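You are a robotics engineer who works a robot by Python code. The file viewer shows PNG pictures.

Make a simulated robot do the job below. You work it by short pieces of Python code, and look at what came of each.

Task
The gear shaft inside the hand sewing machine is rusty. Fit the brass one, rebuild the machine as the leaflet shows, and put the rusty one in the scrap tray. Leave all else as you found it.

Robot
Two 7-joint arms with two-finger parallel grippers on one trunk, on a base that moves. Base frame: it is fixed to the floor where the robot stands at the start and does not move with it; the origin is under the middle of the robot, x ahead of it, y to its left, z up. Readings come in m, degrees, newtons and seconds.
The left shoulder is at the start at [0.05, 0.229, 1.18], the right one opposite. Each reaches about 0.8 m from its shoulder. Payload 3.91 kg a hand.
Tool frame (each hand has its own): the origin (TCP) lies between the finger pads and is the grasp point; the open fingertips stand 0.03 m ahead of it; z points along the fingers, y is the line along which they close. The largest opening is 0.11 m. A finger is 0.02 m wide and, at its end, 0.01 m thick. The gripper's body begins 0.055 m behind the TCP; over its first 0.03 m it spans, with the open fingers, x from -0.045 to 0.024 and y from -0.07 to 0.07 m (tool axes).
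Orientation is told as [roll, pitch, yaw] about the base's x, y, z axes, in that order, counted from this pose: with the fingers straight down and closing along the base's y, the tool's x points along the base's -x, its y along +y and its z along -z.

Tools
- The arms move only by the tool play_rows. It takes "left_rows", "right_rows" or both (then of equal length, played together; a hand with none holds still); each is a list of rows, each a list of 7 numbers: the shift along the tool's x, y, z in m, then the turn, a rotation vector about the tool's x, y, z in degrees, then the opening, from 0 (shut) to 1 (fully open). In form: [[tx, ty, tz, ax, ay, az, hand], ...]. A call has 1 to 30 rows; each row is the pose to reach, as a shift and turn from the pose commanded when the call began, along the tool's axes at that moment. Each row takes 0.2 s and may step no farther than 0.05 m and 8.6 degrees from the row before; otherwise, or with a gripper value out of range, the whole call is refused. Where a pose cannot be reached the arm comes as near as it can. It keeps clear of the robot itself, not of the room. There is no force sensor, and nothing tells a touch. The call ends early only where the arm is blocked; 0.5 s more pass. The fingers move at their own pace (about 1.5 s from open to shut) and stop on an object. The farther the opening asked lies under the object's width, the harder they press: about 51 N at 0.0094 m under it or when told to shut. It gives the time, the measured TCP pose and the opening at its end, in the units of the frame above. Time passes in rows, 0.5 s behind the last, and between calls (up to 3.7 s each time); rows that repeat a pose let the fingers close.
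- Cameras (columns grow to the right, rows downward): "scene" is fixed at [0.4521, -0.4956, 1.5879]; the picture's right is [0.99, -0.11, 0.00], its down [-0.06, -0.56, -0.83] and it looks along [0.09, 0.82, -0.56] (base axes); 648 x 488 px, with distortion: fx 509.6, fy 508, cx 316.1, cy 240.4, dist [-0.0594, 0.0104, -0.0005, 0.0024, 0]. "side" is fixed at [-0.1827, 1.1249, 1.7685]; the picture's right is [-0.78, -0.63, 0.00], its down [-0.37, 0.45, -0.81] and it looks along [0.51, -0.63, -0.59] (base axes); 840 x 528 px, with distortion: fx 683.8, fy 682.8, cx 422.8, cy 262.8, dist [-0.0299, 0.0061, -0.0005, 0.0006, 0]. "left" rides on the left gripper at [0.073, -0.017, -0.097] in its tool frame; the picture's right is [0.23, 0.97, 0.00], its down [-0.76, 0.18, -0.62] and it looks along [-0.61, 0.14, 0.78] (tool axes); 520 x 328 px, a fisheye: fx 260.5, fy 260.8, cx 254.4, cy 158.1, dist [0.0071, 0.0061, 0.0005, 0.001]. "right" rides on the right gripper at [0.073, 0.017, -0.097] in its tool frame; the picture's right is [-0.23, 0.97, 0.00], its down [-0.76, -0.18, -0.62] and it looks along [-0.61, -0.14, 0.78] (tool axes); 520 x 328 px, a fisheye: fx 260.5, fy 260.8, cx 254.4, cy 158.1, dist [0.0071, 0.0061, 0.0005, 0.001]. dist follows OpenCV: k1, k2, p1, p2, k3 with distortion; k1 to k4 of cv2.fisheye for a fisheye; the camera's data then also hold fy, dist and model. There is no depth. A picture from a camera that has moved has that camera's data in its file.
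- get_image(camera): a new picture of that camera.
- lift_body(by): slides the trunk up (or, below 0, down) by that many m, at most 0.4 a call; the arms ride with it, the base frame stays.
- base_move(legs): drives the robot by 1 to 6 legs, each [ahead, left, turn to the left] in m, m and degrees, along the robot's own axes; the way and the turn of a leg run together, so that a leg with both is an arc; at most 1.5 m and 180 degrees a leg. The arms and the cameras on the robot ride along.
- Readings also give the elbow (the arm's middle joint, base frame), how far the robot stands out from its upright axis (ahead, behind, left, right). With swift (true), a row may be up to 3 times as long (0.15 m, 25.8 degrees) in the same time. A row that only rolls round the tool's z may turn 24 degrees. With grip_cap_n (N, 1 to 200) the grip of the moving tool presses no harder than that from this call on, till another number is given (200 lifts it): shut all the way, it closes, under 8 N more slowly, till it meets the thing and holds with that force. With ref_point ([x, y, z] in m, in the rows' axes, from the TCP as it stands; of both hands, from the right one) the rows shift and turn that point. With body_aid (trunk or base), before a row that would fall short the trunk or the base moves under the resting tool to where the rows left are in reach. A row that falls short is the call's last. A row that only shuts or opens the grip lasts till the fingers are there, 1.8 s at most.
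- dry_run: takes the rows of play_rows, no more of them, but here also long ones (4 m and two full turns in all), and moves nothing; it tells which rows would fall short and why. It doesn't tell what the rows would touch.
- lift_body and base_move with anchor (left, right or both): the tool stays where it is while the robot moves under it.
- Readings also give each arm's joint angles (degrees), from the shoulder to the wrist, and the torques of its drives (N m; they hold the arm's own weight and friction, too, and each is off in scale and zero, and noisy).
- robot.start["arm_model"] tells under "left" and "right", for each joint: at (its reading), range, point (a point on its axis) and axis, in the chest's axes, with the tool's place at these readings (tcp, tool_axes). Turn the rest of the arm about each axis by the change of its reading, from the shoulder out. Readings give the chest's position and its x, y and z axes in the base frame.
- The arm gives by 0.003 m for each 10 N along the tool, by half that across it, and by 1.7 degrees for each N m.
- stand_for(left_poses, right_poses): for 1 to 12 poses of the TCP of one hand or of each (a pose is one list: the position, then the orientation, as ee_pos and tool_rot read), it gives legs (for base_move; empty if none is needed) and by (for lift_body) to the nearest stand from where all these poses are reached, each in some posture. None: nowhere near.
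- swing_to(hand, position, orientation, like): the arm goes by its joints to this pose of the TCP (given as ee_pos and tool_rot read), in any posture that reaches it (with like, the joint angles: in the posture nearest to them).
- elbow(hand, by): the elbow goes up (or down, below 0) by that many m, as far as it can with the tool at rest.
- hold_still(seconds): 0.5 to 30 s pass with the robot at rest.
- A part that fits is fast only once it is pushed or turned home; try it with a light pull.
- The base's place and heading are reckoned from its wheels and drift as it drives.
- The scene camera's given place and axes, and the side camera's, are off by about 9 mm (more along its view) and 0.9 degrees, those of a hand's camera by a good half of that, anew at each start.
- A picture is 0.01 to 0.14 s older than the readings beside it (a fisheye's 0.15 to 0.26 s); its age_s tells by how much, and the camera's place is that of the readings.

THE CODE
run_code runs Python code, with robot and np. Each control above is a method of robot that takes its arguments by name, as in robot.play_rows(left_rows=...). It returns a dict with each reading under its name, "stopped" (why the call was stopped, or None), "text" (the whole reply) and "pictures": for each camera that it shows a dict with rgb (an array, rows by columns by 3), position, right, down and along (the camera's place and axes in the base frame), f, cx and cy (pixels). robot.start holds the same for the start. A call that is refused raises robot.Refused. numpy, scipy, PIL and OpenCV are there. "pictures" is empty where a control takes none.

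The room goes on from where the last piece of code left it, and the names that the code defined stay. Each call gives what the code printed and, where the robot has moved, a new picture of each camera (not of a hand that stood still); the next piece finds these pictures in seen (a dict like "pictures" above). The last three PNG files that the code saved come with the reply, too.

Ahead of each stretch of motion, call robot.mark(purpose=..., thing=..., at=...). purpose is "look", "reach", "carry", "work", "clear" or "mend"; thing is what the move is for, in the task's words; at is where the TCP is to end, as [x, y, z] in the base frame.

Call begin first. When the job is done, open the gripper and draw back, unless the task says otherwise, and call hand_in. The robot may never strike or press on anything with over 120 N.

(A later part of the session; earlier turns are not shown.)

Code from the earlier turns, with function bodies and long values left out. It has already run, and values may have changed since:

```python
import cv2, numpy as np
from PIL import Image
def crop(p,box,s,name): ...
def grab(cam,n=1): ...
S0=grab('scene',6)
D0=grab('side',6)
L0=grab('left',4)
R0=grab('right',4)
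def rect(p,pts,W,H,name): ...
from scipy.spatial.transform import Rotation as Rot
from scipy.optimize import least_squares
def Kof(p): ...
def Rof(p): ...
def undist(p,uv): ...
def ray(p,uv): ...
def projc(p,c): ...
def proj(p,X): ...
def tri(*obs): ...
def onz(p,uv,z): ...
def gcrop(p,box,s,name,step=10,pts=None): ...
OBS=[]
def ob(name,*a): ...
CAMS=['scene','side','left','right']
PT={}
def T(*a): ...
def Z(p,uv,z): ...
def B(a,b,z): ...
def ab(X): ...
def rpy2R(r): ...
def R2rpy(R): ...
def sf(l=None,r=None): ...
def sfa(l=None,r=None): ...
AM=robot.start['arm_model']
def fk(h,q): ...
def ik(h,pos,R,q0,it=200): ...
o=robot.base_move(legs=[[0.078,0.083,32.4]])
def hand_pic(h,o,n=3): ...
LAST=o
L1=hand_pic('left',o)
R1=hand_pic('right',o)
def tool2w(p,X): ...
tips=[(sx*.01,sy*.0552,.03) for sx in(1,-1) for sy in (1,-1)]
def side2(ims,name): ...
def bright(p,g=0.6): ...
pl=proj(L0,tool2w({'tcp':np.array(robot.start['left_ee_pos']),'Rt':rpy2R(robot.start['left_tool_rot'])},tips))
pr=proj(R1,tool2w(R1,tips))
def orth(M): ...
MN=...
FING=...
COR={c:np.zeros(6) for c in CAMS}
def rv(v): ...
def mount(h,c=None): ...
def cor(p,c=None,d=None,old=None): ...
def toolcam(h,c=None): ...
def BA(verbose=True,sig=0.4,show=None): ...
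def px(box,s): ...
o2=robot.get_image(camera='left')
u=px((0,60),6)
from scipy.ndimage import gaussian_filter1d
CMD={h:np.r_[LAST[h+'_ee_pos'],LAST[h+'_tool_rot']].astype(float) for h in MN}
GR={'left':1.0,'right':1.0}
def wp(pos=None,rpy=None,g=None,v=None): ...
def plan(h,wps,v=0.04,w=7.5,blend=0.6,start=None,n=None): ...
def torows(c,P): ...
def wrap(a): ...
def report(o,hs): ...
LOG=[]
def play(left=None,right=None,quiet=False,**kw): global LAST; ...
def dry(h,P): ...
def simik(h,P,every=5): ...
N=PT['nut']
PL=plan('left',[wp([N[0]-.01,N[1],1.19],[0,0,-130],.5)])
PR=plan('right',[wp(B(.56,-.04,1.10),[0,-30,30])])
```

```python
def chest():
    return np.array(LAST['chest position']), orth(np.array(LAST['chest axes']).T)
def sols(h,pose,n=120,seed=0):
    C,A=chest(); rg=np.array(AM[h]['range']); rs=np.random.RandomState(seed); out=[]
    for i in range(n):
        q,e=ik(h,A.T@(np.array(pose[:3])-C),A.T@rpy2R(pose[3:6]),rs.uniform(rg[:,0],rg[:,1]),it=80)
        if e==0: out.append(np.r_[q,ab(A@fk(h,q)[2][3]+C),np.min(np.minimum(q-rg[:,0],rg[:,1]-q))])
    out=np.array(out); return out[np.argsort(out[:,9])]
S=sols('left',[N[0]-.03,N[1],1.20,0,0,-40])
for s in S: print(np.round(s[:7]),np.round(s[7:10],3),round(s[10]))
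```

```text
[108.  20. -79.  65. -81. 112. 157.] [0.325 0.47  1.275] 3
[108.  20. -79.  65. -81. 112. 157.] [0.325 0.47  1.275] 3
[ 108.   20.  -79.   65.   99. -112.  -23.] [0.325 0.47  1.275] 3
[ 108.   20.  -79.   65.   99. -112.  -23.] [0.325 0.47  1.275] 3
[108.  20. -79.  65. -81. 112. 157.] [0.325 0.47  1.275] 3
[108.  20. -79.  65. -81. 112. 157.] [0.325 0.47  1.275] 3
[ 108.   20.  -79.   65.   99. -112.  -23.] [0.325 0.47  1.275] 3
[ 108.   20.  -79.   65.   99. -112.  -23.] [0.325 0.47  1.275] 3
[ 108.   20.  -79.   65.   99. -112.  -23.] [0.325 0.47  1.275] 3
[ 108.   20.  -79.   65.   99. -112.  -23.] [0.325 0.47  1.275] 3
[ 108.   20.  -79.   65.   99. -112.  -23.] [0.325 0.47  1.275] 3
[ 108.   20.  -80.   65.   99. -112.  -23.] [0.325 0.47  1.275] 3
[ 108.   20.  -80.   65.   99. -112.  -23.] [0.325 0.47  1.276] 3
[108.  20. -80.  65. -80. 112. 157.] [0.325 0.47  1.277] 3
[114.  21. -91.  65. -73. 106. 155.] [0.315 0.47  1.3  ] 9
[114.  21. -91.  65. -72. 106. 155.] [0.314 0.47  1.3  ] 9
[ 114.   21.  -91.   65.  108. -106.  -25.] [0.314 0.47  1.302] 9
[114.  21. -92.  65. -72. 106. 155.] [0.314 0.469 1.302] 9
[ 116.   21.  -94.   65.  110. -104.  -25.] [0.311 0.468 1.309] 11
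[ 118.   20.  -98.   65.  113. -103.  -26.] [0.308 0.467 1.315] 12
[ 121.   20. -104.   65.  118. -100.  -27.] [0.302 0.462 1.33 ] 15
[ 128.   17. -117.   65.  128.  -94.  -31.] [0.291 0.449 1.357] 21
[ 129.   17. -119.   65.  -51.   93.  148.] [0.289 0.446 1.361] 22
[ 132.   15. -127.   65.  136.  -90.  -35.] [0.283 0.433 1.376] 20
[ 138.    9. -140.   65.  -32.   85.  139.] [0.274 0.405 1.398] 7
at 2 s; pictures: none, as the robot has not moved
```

```python
tgt=B(.69,.03,1.07)
PR=plan('right',[wp(B(.50,.02,1.20),[0,-20,30]),wp(tgt,[0,-36,30])])
simik('right',PR); dry('right',PR)
q0=np.array(LAST['left_joint angles']); q1=np.array([121,20,-104,65,118,-100,-27.]); C,A=chest()
for s in np.linspace(0,1,9):
    p,R,pts,_=fk('left',q0+(q1-q0)*s); print(ab(A@p+C),np.round(R2rpy(A@R)))
robot.mark(purpose="look",thing="leaflet",at=tgt.tolist())
o=play(right=PR)
def hand_pic(h,n=3):
    p=grab(h,n); p['cam']=h; p['tcp']=np.array(LAST[h+'_ee_pos']); p['Rt']=rpy2R(LAST[h+'_tool_rot']); p['cmd']=CMD[h].copy(); p['w']=LAST[h+'_gripper_width']; return p
R2=hand_pic('right',6)
def planeview(p,O,U,V,W,H,name=None,res=None):
    uu,vv=np.meshgrid((np.arange(W)+.5)/W,(np.arange(H)+.5)/H)
    X=O+uu.reshape(-1,1)*U+vv.reshape(-1,1)*V
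    m=proj(cor(p),X).reshape(H,W,2).astype(np.float32)
    im=Image.fromarray(cv2.remap(p['rgb'],m[...,0],m[...,1],cv2.INTER_CUBIC))
    if name: im.save(name)
    return im
TL=T((S0,(385.3,150.7)),(D0,(234,214)))[0]; TR=T((S0,(519,248)),(D0,(343.3,123)))[0]; BL=T((S0,(325,261)),(D0,(322,345.5)))[0]
planeview(R2,TL,TR-TL,BL-TL,1680,1200,'a.png')
```

```text
0 [ 0.301  0.259  1.289  0.093 -1.237 31.307] [124.  11. -69.  93. -54. 112. -84.] 0 elbow [ 0.439 -0.107  1.356]
5 [  0.456   0.178   1.207   0.009 -18.328  30.128] [ 112.   41.  -72.  117.  -78.  107. -101.] 0 elbow [ 0.45  -0.258  1.276]
10 [  0.61    0.22    1.099   0.    -32.491  30.   ] [  96.   46.  -83.  107. -112.   85. -118.] 0 elbow [ 0.457 -0.276  1.205]
12 [  0.649   0.235   1.07    0.    -36.     30.   ] [  92.   44.  -85.  100. -118.   77. -121.] 0 elbow [ 0.462 -0.268  1.19 ]
every row is in reach
[0.2669 0.5658 1.2703] [ 0. -0. 32.]
[0.2607 0.6083 1.2283] [-15.  -4.  32.]
[0.2862 0.6212 1.1774] [-28.  -8.  29.]
[0.3392 0.6027 1.1364] [-37. -11.  22.]
[0.4046 0.5565 1.1167] [-40. -15.  11.]
[0.4656 0.4927 1.1185] [-37. -17.  -3.]
[0.512  0.4254 1.1353] [-28. -16. -17.]
[0.5435 0.3688 1.1615] [-15. -10. -31.]
[0.5646 0.3321 1.1995] [ -1.  -0. -39.]
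right t 5.1 cmd [  0.6495   0.235    1.07     0.     -36.      30.    ] err mm [-2.2  0.3  2.9] deg [-0.16 -0.21  0.12] w 0.1098 
   q [103.2, 44.5, -99.1, 101.2, -112.7, 70.1, -116.7] tq [12.71, -0.56, 6.0, -1.28, -0.55, -0.3, 0.02] chest z 1.1804
at 5 s; pictures: scene, right, side, a.png
```

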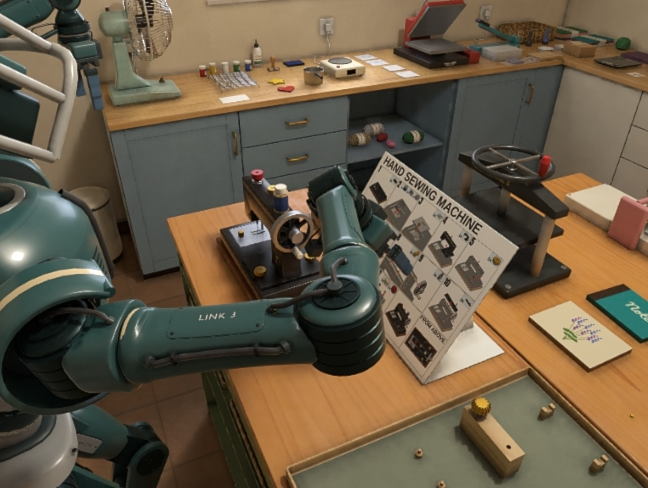

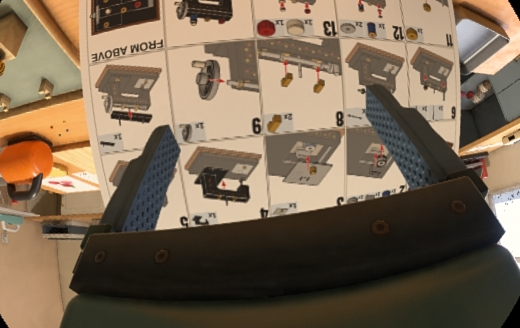

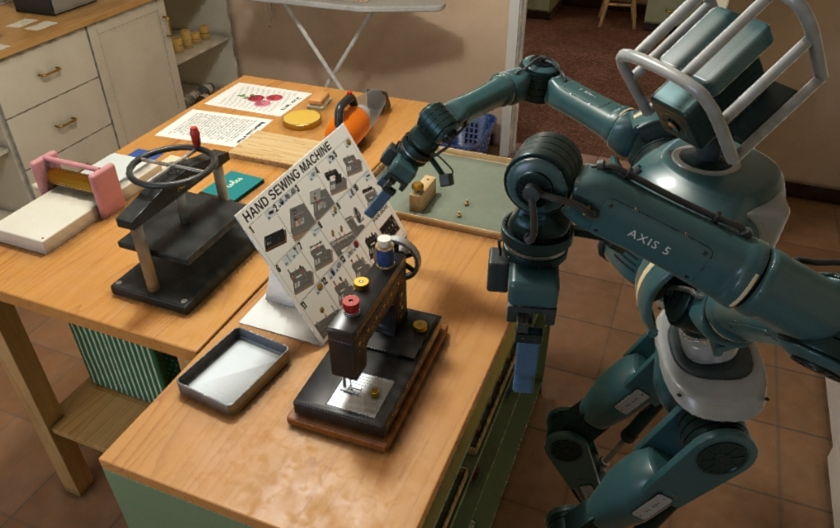

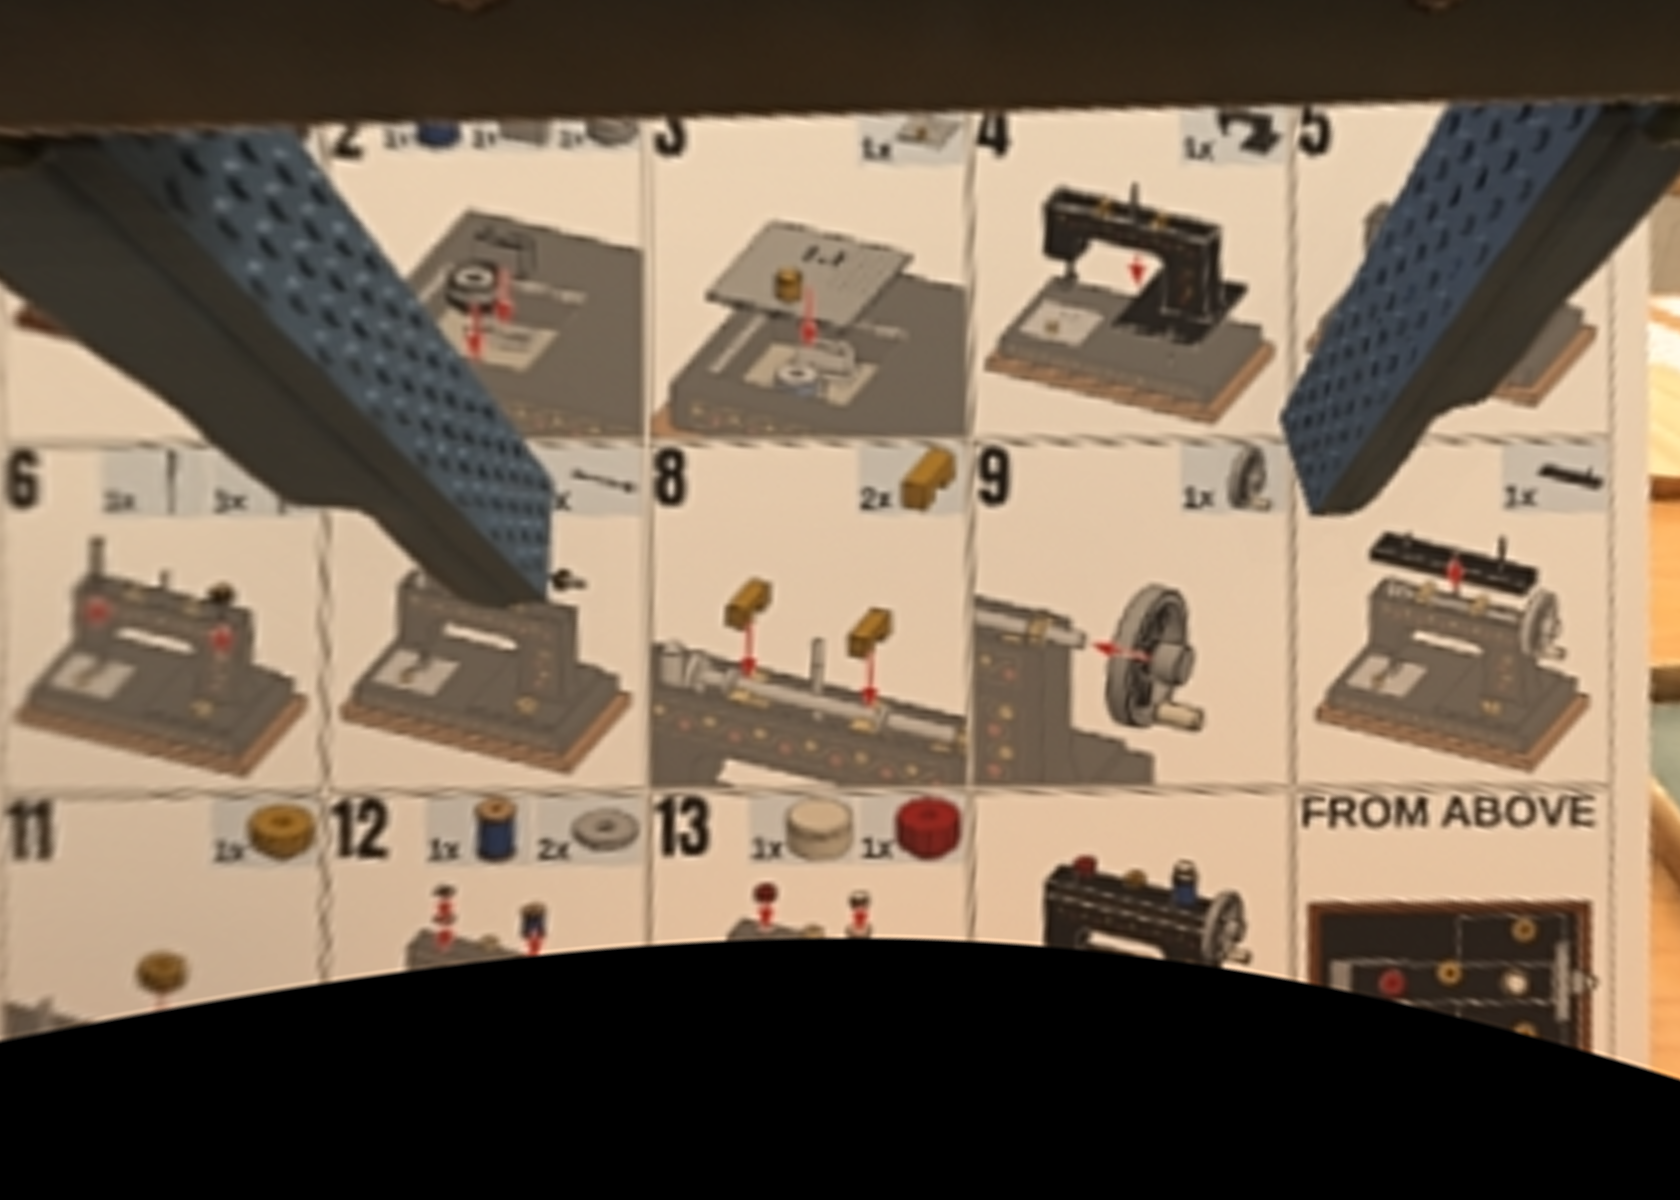

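```python
U=TR-TL; V=BL-TL
def panel(p,x0,y0,x1,y1,s): return planeview(p,TL+U*x0/1680+V*y0/1200,U*(x1-x0)/1680,V*(y1-y0)/1200,int((x1-x0)*s),int((y1-y0)*s))
panel(bright(R2,.8),640,440,1290,790,2.5).save('a.png')
side2([panel(bright(R2,.6),1010,160,1280,360,3),panel(bright(R2,.6),1340,490,1610,690,3)],'b.png')
side2([panel(bright(R2,.7),40,440,310,700,3),panel(bright(R2,.7),400,440,670,700,3)],'c.png')
```

```text
at 5 s; pictures: a.png, b.png, c.png
```

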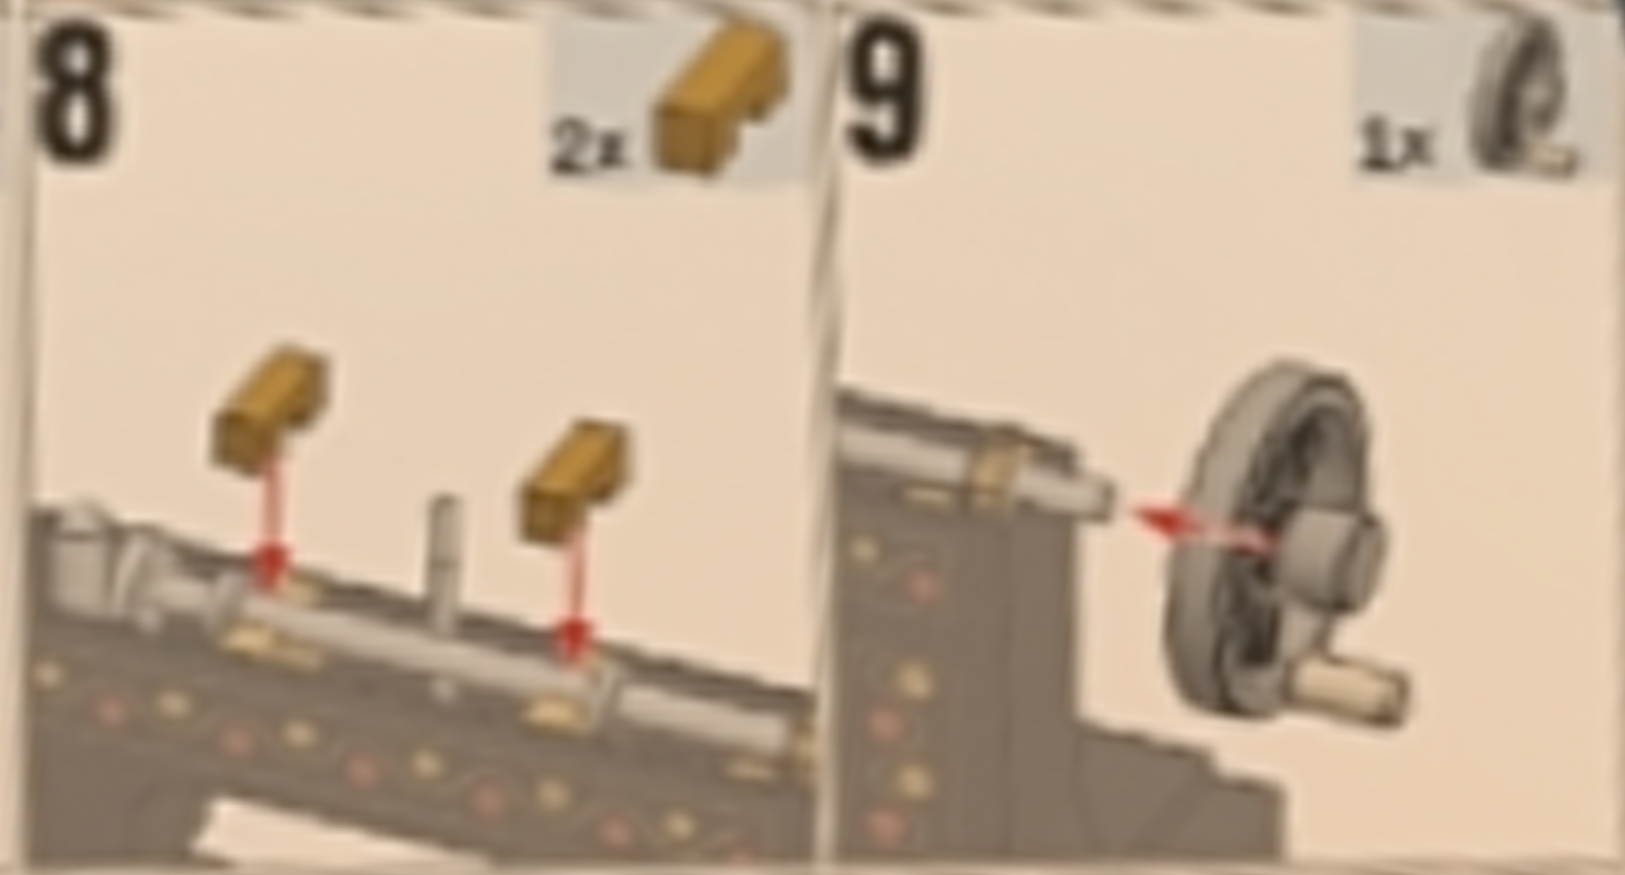

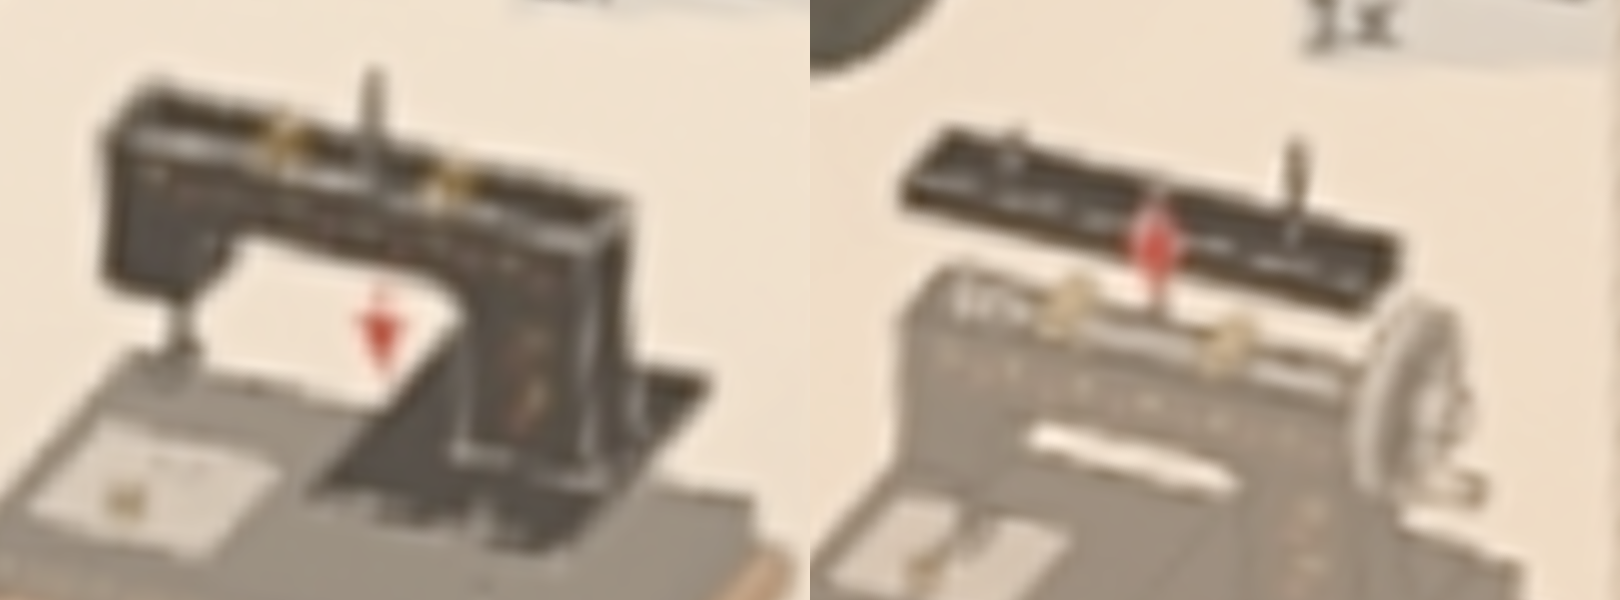

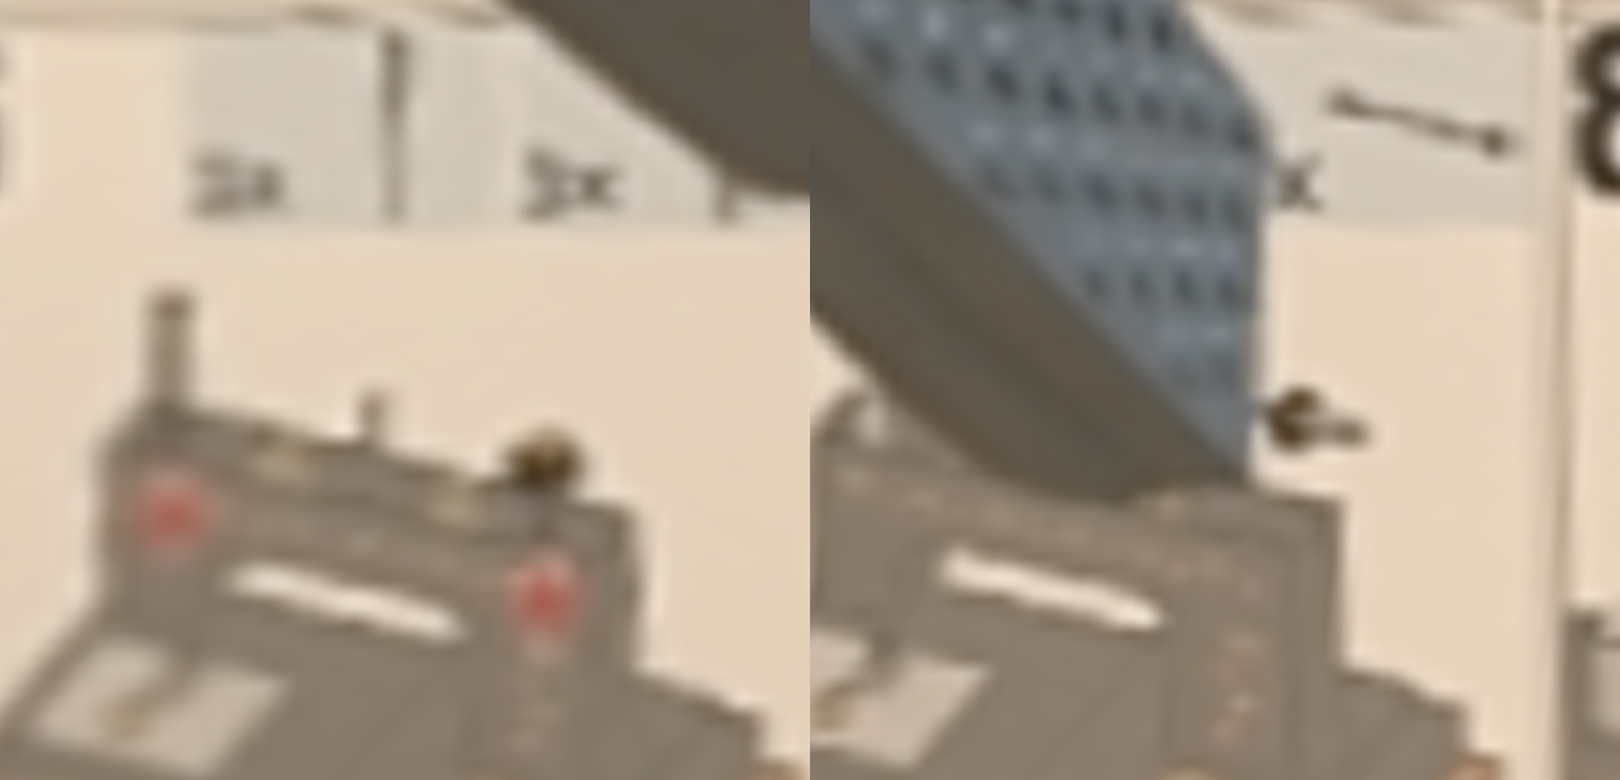

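```python
tg=B(.53,.345,1.21); pose=np.r_[tg,0,0,-20]
C,A=chest(); ql,e=ik('left',A.T@(tg-C),A.T@rpy2R(pose[3:]),[121,25,-104,75,118,-100,-7]); print(ql,e)
robot.mark(purpose="reach",thing="cover nut",at=tg.tolist())
try:
    o=robot.swing_to(hand='left',position=tg.tolist(),orientation=[0,0,-20],like=ql.tolist()); LAST=o; CMD['left']=pose.copy(); report(o,['left','right'])
    L2=hand_pic('left')
    gcrop(L2,(130,20,400,220),5,'a.png',pts=proj(cor(L2),[PT[k] for k in PT]))
except robot.Refused as e: print('refused',e)
```

```text
[ 123.916    26.4524 -103.1987   74.8754  118.4423 -100.4408   -3.9954] 0
left t 9.5 cmd [  0.4026   0.4877   1.21     0.       0.     -20.    ] err mm [-0.5 -0.1  0.2] deg [ 0.06 -0.13  0.1 ] w 0.1104 
   q [124.6, 26.4, -104.2, 75.1, 119.1, -99.9, -4.0] tq [11.36, -0.63, 4.66, -1.88, -0.07, 0.01, -0.05] chest z 1.1819
right t 9.5 cmd [  0.6495   0.235    1.07     0.     -36.      30.    ] err mm [-1.8  0.7  2.8] deg [-0.06 -0.38  0.12] w 0.1098 
   q [103.5, 44.4, -99.7, 101.1, -112.7, 69.7, -116.5] tq [12.54, -0.44, 6.25, -0.88, -0.48, -0.27, -0.01] chest z 1.1819
at 10 s; pictures: scene, left, side, a.png
```

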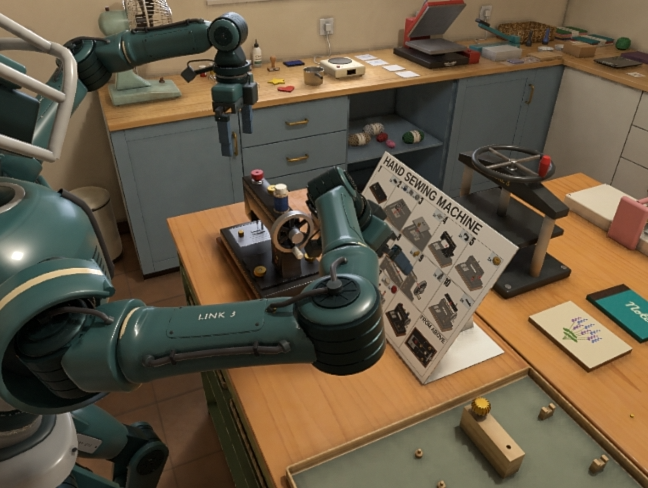

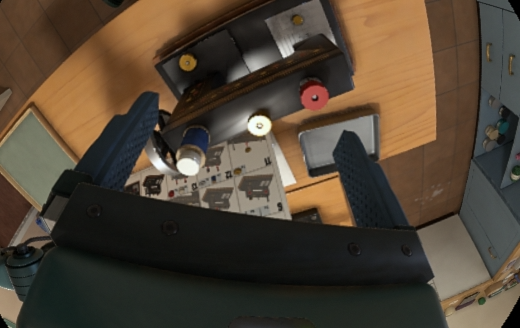

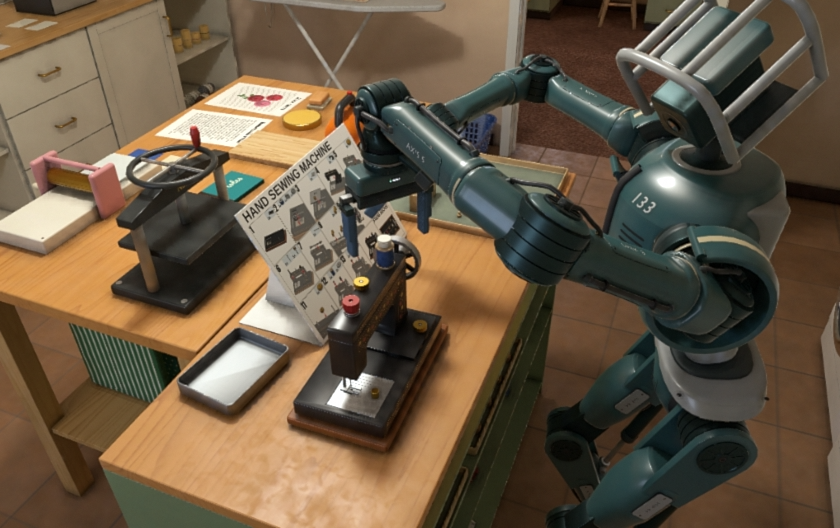

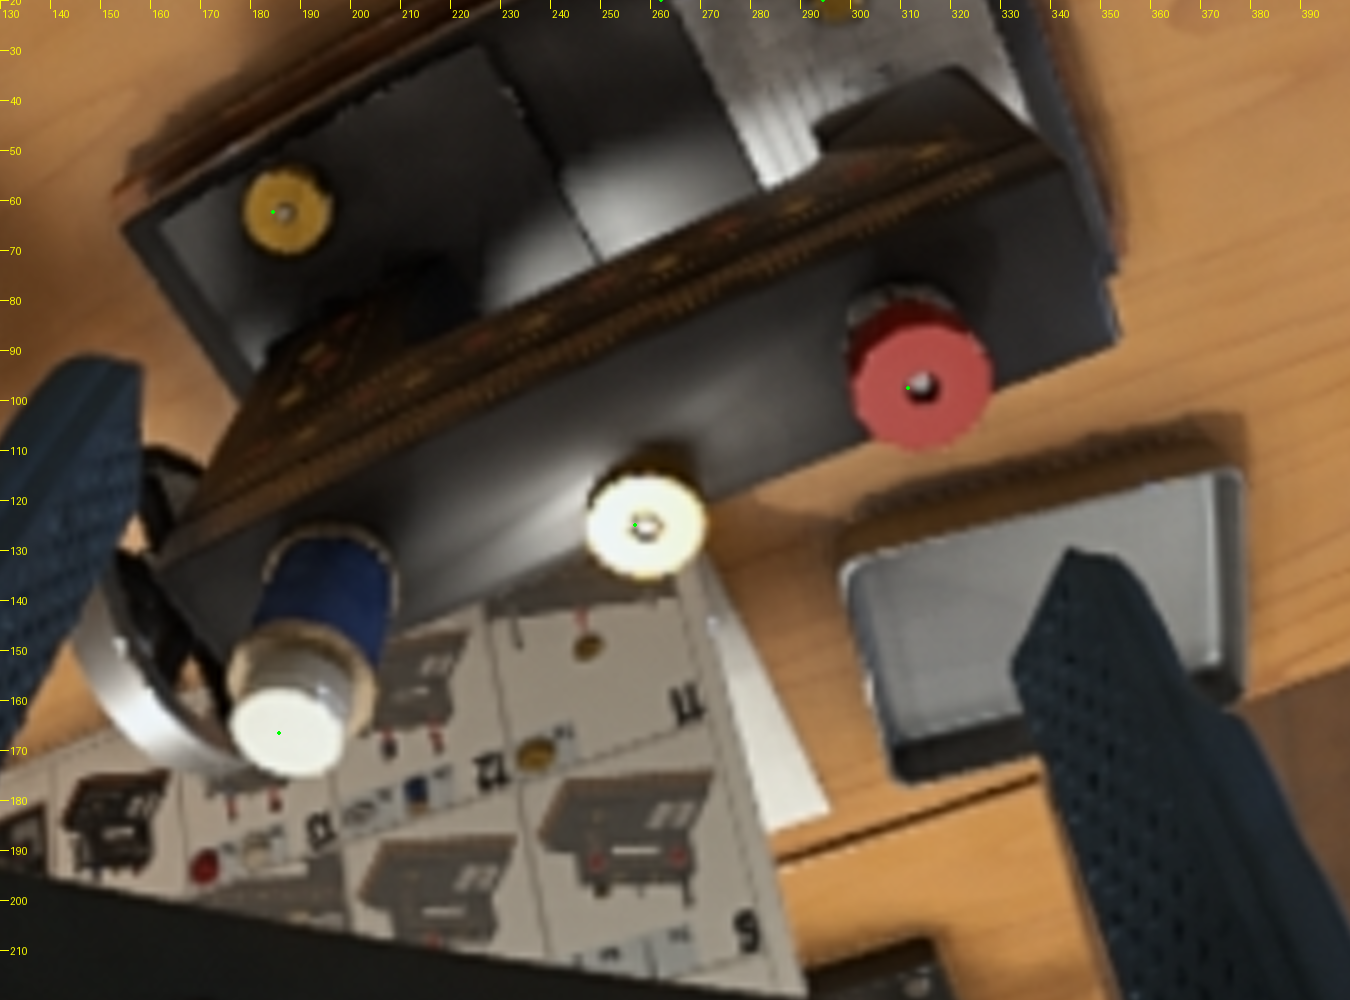

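```python
u=px((130,20),5)
ob('bnut',(L2,u(286,212))); ob('red',(L2,u(922,387))); ob('nut',(L2,u(646,526))); ob('cap',(L2,u(288,732)))
BA(show=['nut','red','cap','bnut'])
N=PT['nut'].copy()
PL=plan('left',[wp([N[0],N[1],1.135],[0,0,-172],.36)],w=8)
simik('left',PL); dry('left',PL); print(len(PL))
robot.mark(purpose="reach",thing="cover nut",at=[N[0],N[1],1.135])
k=11
play(left=PL[:k]); L3=hand_pic('left')
play(left=PL[k:]); L4=hand_pic('left')
gcrop(L3,(130,0,400,220),5,'a.png',pts=proj(cor(L3),[PT[k] for k in PT]))
gcrop(L4,(100,0,400,220),5,'b.png',pts=proj(cor(L4),[PT[k] for k in PT]))
```

```text
bnut [0.4319 0.3826 0.9247] [[0.2, -0.0], [0.0, 0.1], [0.2, 0.0], [-0.1, 0.0], [0.2, 0.3], [0.2, -0.0], [-0.5, -0.1]]
cap [0.4857 0.411  1.1102] [[-0.1, -0.1], [-0.1, -0.2], [-0.4, -0.2], [0.1, 0.1], [0.1, -0.1], [0.1, -0.1], [0.2, 0.0]]
nut [0.4715 0.4866 1.0694] [[0.0, -0.2], [-0.0, 0.0], [0.1, -0.2], [-0.1, 0.4], [-0.0, -0.2], [-0.1, 0.1], [-0.0, -0.1]]
red [0.4392 0.544  1.0803] [[-0.2, -0.1], [0.1, 0.3], [0.2, 0.2], [-0.1, -0.1], [-0.1, 0.2]]
scene [ -6.04   1.08 -12.47] [0.04 0.77 0.72]
side [3.53 7.74 2.45] [ 0.08 -0.26  0.57]
left [ 2.93  0.19 -0.6 ] [-0.39 -0.03  0.11]
right [-2.61 -8.33  5.09] [-0.01 -0.25 -0.45]
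left fing [[0.2, -1.0], [-0.2, 1.3], [0.5, -0.0], [-0.3, -0.2]]
right fing [[-0.6, -1.2], [0.7, 0.4], [-0.3, -0.7], [-0.1, 1.5]]
old [ 0.0002  0.0014 -0.0077] d [[0.11, -0.06, 0.0, -0.01, 0.0, -0.02], [-0.06, 0.24, 0.02, 0.02, -0.01, 0.08], [-0.01, 0.12, -0.06, 0.05, 0.02, 0.02], [0.1, -0.35, 0.08, -0.08, 0.01, -0.02]]
0 [  0.404   0.488   1.209   0.      0.    -22.93 ] [ 124.   26. -104.   75.  119. -100.   -7.] 0 elbow [0.276 0.491 1.338]
5 [  0.421   0.487   1.19    0.      0.    -60.96 ] [ 119.   25. -100.   73.  114. -100.  -45.] 0 elbow [0.293 0.487 1.319]
10 [  0.439   0.487   1.171   0.      0.    -99.893] [ 114.   23.  -97.   70.  110. -100.  -84.] 0 elbow [0.308 0.479 1.301]
15 [   0.456    0.487    1.151    0.       0.    -138.827] [ 110.   20.  -95.   66.  107. -100. -124.] 0 elbow [0.322 0.47  1.284]
20 [   0.471    0.487    1.135    0.       0.    -172.   ] [ 107.   18.  -93.   63.  104.  -99. -158.] 0 elbow [0.333 0.46  1.271]
every row is in reach
21
left t 12.4 cmd [  0.4388   0.4871   1.1706   0.       0.     -99.8933] err mm [1.8 1.4 0.1] deg [-0.18  0.13 -0.21] w 0.0732 
   q [114.3, 22.4, -96.8, 68.6, 110.3, -100.5, -84.8] tq [12.13, -0.95, 4.87, -1.51, 0.01, -0.05, -0.05] chest z 1.1801
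left t 15.1 cmd [   0.4715    0.4866    1.135     0.        0.     -172.    ] err mm [-1.3  0.8  0.6] deg [-0.01  0.1  -0.1 ] w 0.0402 
   q [107.4, 17.8, -92.4, 62.2, 103.4, -100.3, -158.4] tq [12.75, -0.68, 4.65, -1.08, -0.01, 0.01, -0.04] chest z 1.1789
at 15 s; pictures: scene, left, side, a.png, b.png
```

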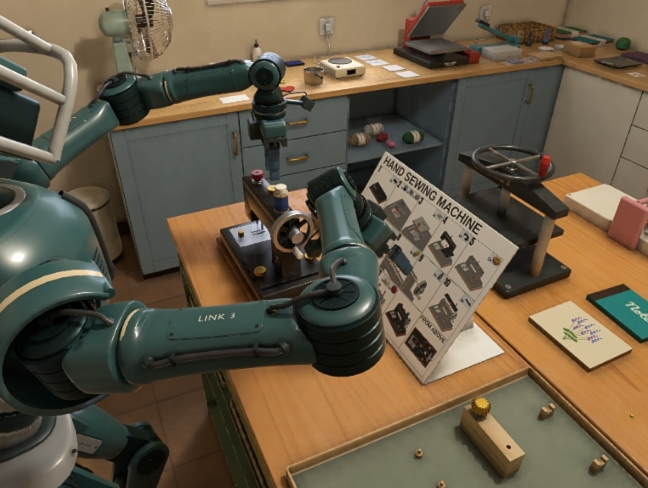

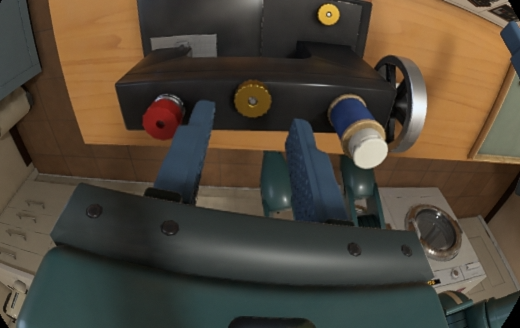

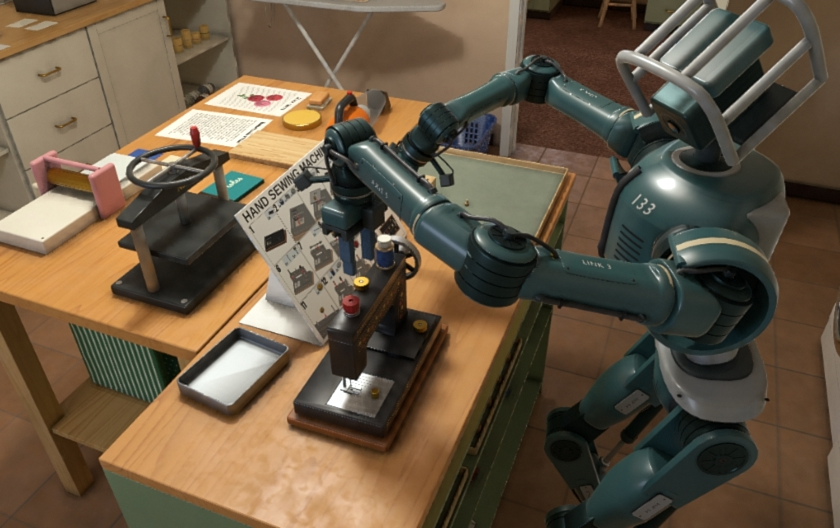

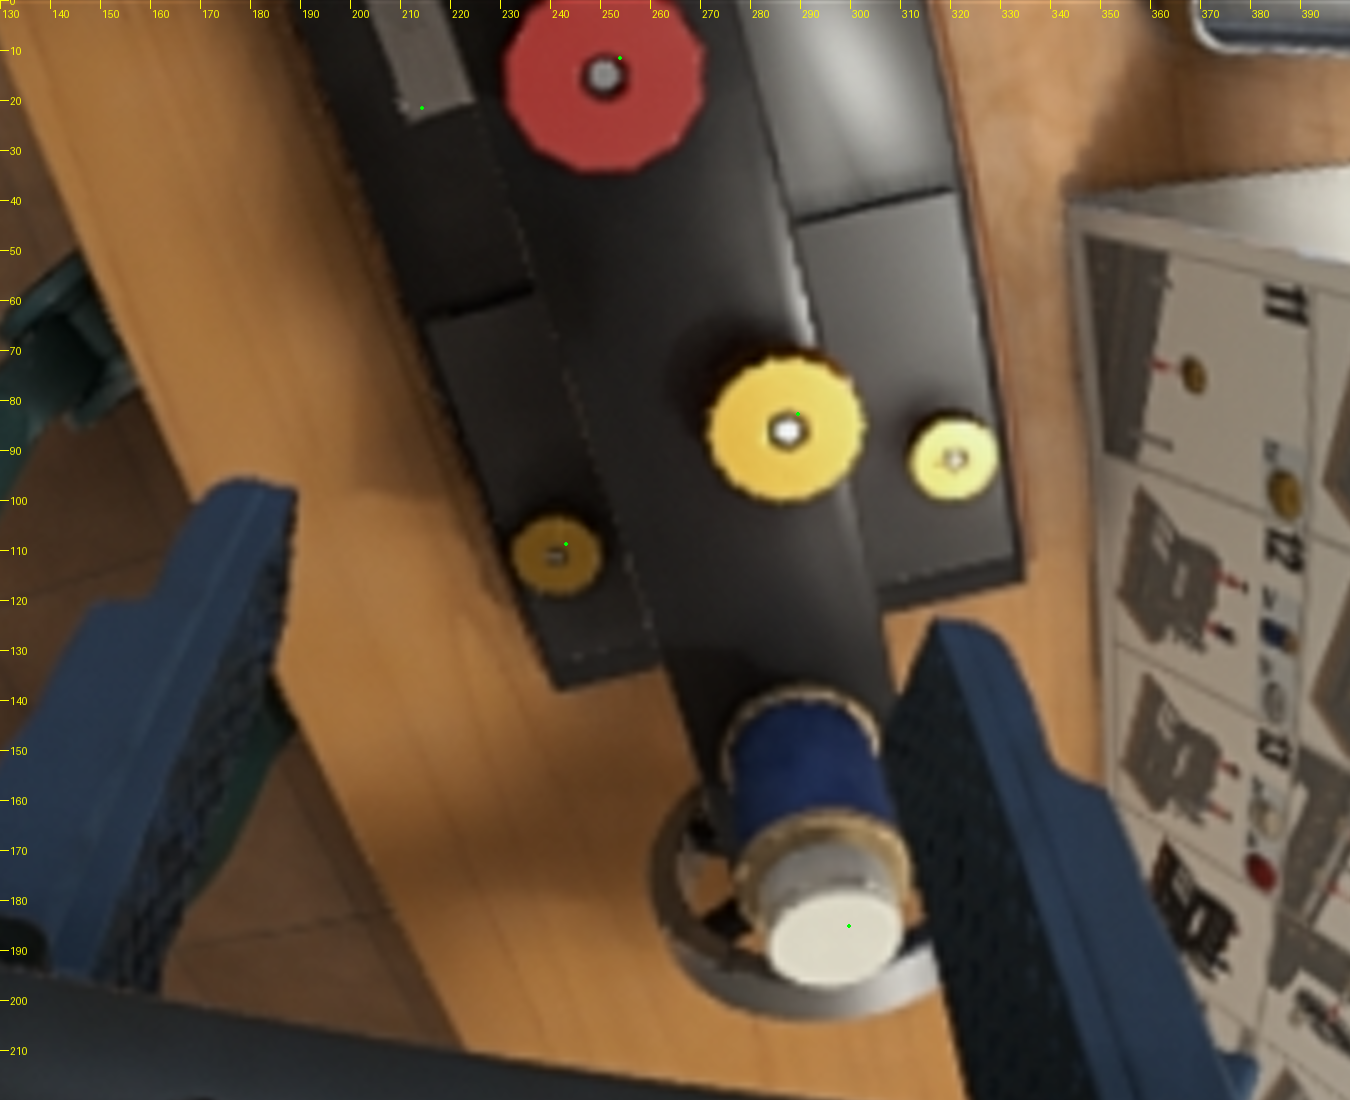

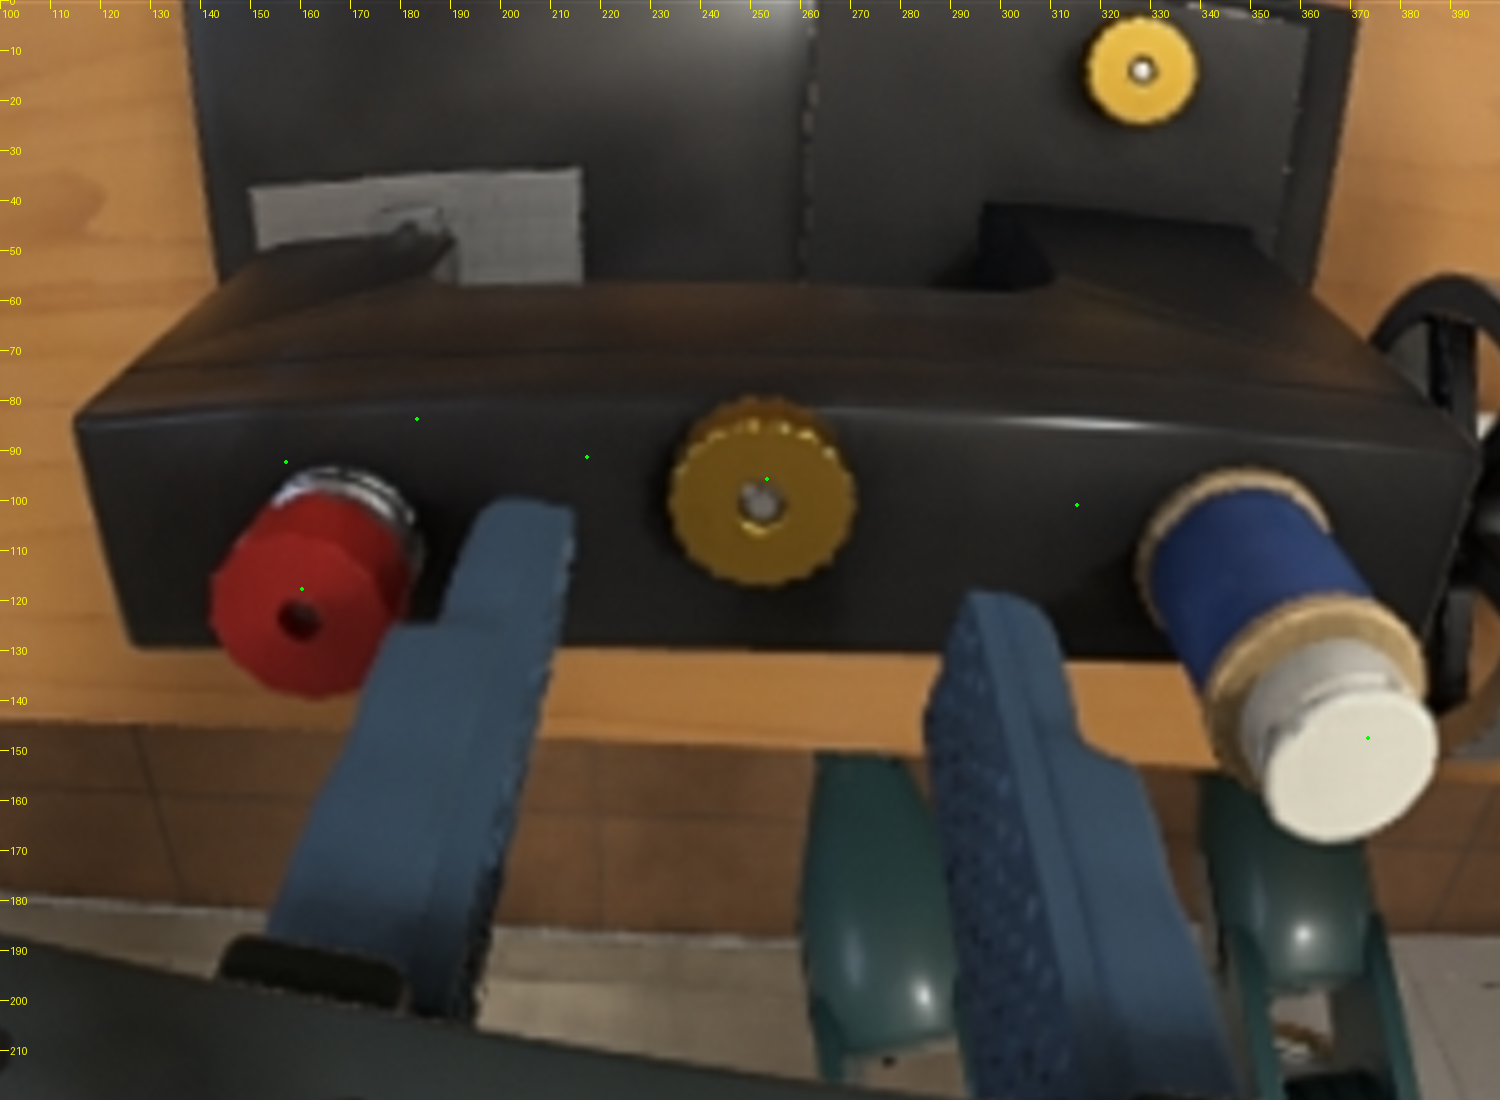

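```python
u=px((130,0),5)
ob('red',(L3,u(604,74))); ob('nut',(L3,u(787,430))); ob('cap',(L3,u(834,938))); ob('bnut',(L3,u(556,555))); ob('bnut2',(L3,u(954,459))); ob('pl2',(L3,u(410,124)))
u=px((100,0),5)
ob('red',(L4,u(298,619))); ob('nut',(L4,u(762,503))); ob('cap',(L4,u(1351,765))); ob('bnut2',(L4,u(1142,70)))
ob('bnut2',(S0,px((210,160),7)(699,664)))
FING['left']+= [((.0097,-.0201,.03),u(573,508)),((.0097,.0201,.03),u(970,591))]
for h in FING: FING[h]=[((np.sign(a[0])*.0097,a[1],a[2]),b) for a,b in FING[h]]
BA(show=['nut','red','cap','bnut','bnut2','pl2'])
for p in (L2,L3,L4): print(p['tcp']+p['d'][:3]-p['cmd'][:3], p['position']-(p['tcp']+p['Rt']@MN['left'][0]))
```

```text
bnut [0.4293 0.3826 0.9282] [[0.1, -0.1], [0.1, 0.2], [0.2, 0.0], [-0.1, 0.0], [0.2, 0.3], [0.3, 0.1], [-0.6, -0.1], [0.2, 0.1]]
bnut2 [0.5425 0.4217 0.9279] [[0.1, 0.2], [-0.2, 0.1], [0.2, 0.1]]
cap [0.483  0.4115 1.112 ] [[-0.2, -0.1], [-0.1, -0.0], [-0.3, -0.3], [0.4, -0.1], [0.5, -0.1], [0.2, -0.1], [0.1, -0.1], [0.2, -0.0], [0.4, -0.0]]
nut [0.4692 0.486  1.0714] [[0.2, -0.0], [-0.2, 0.1], [-0.1, -0.0], [-0.3, 0.5], [-0.1, -0.2], [-0.4, 0.2], [-0.2, 0.0], [-0.1, -0.4], [-0.1, 0.2]]
pl2 [0.3849 0.5056 0.9074] [[-0.1, -0.1], [0.4, -0.1], [-0.2, -0.1], [-0.3, 0.1], [0.3, 0.1], [0.2, -0.3]]
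red [0.4367 0.5429 1.0831] [[-0.2, -0.1], [0.1, 0.1], [0.2, 0.4], [-0.1, 0.0], [-0.1, 0.1], [-0.3, 0.1], [0.0, -0.3]]
scene [-5.2   0.47 -8.89] [0.12 0.57 0.76]
side [ 4.26  2.98 11.82] [-0.08 -0.24  0.25]
left [ 2.56  0.52 -0.87] [-0.22  0.16  0.07]
right [-2.75 -8.76  4.97] [-0.14 -0.19 -0.59]
left fing [[0.2, -0.6], [-0.2, 0.8], [0.3, 0.7], [-0.2, -0.2], [4.9, 1.4], [-4.1, -0.9]]
right fing [[-0.5, -0.9], [0.3, -0.1], [-0.3, -0.1], [-0.3, 1.1]]
old [ 0.0001  0.0026 -0.0084] d [[0.03, 0.07, -0.02, 0.04, -0.0, 0.01], [-0.15, -0.71, -0.02, -0.11, 0.04, -0.04], [-0.14, 0.6, -0.2, 0.04, -0.05, 0.05], [0.46, -0.41, 0.07, -0.01, 0.02, -0.0]]
[-0.0006 -0.0008  0.0002] [-0.0001  0.0003 -0.0007]
[ 0.0017  0.002  -0.0001] [-0.0005 -0.0001 -0.0022]
[-0.0008  0.0004  0.0007] [-0.0006 -0.001  -0.0015]
at 15 s; pictures: none, as the robot has not moved
```

```python
def tool_on(h,uv,axis,val):
    c=toolcam(h); d=ray(c,uv); return c['position']+d*(val-c['position'][axis])/d[axis]
for w,a,b in ((.1104,(158,93),(343.8,129.3)),(.0732,(189.2,98),(317.4,124)),(.0402,(214.6,101.6),(294,118.2))):
    A_=tool_on('left',a,2,.03); B_=tool_on('left',b,2,.03); print(w,A_,B_,B_[1]-A_[1])
p=robot.get_image(camera='left')['pictures']['left']; print(p['age_s'],p['position'],L4['position'],seen['left']['position'])
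side2([gcrop(bright(p),(180,85,330,160),9,None)],'a.png')
```

```text
0.1104 [ 0.0093 -0.0551  0.03  ] [0.0101 0.0546 0.03  ] 0.10974798309314576
0.0732 [ 0.0094 -0.0371  0.03  ] [0.0094 0.0372 0.03  ] 0.07428878644006491
0.0402 [ 0.01   -0.0229  0.03  ] [0.0097 0.0226 0.03  ] 0.045434439451558464
0.217 [0.5397 0.5133 1.231 ] [0.5397 0.5133 1.231 ] [0.5397 0.5133 1.231 ]
at 15 s; pictures: a.png
```

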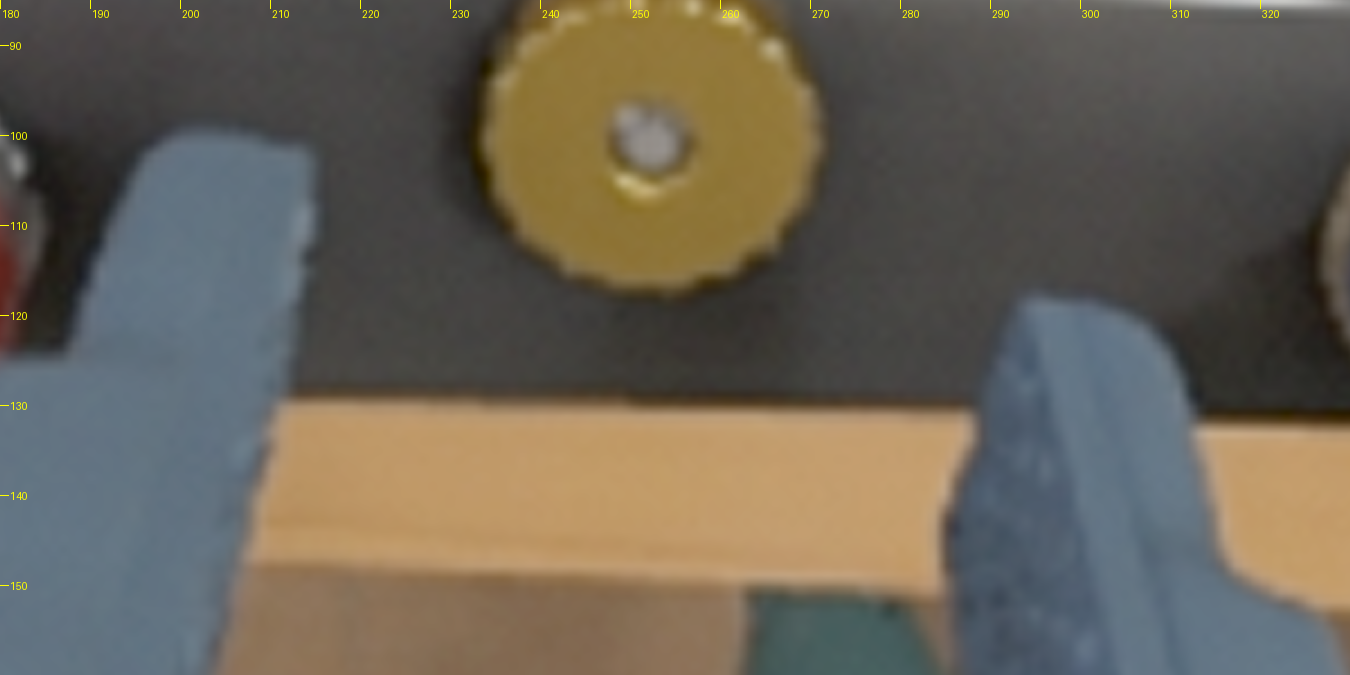

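```python
o=robot.hold_still(seconds=0.5); LAST=o; report(o,['left'])
L5=hand_pic('left',4)
gcrop(L5,(100,0,400,220),5,'b.png',pts=proj(cor(L5),[PT[k] for k in PT]))
```

```text
left t 15.6 cmd [   0.4715    0.4866    1.135     0.        0.     -172.    ] err mm [-1.3  0.7  0.5] deg [-0.01  0.1  -0.1 ] w 0.0402 
   q [107.4, 17.7, -92.5, 62.2, 103.4, -100.3, -158.4] tq [13.1, -0.55, 4.72, -0.85, -0.01, -0.02, -0.08] chest z 1.1789
at 16 s; pictures: scene, side, b.png
```

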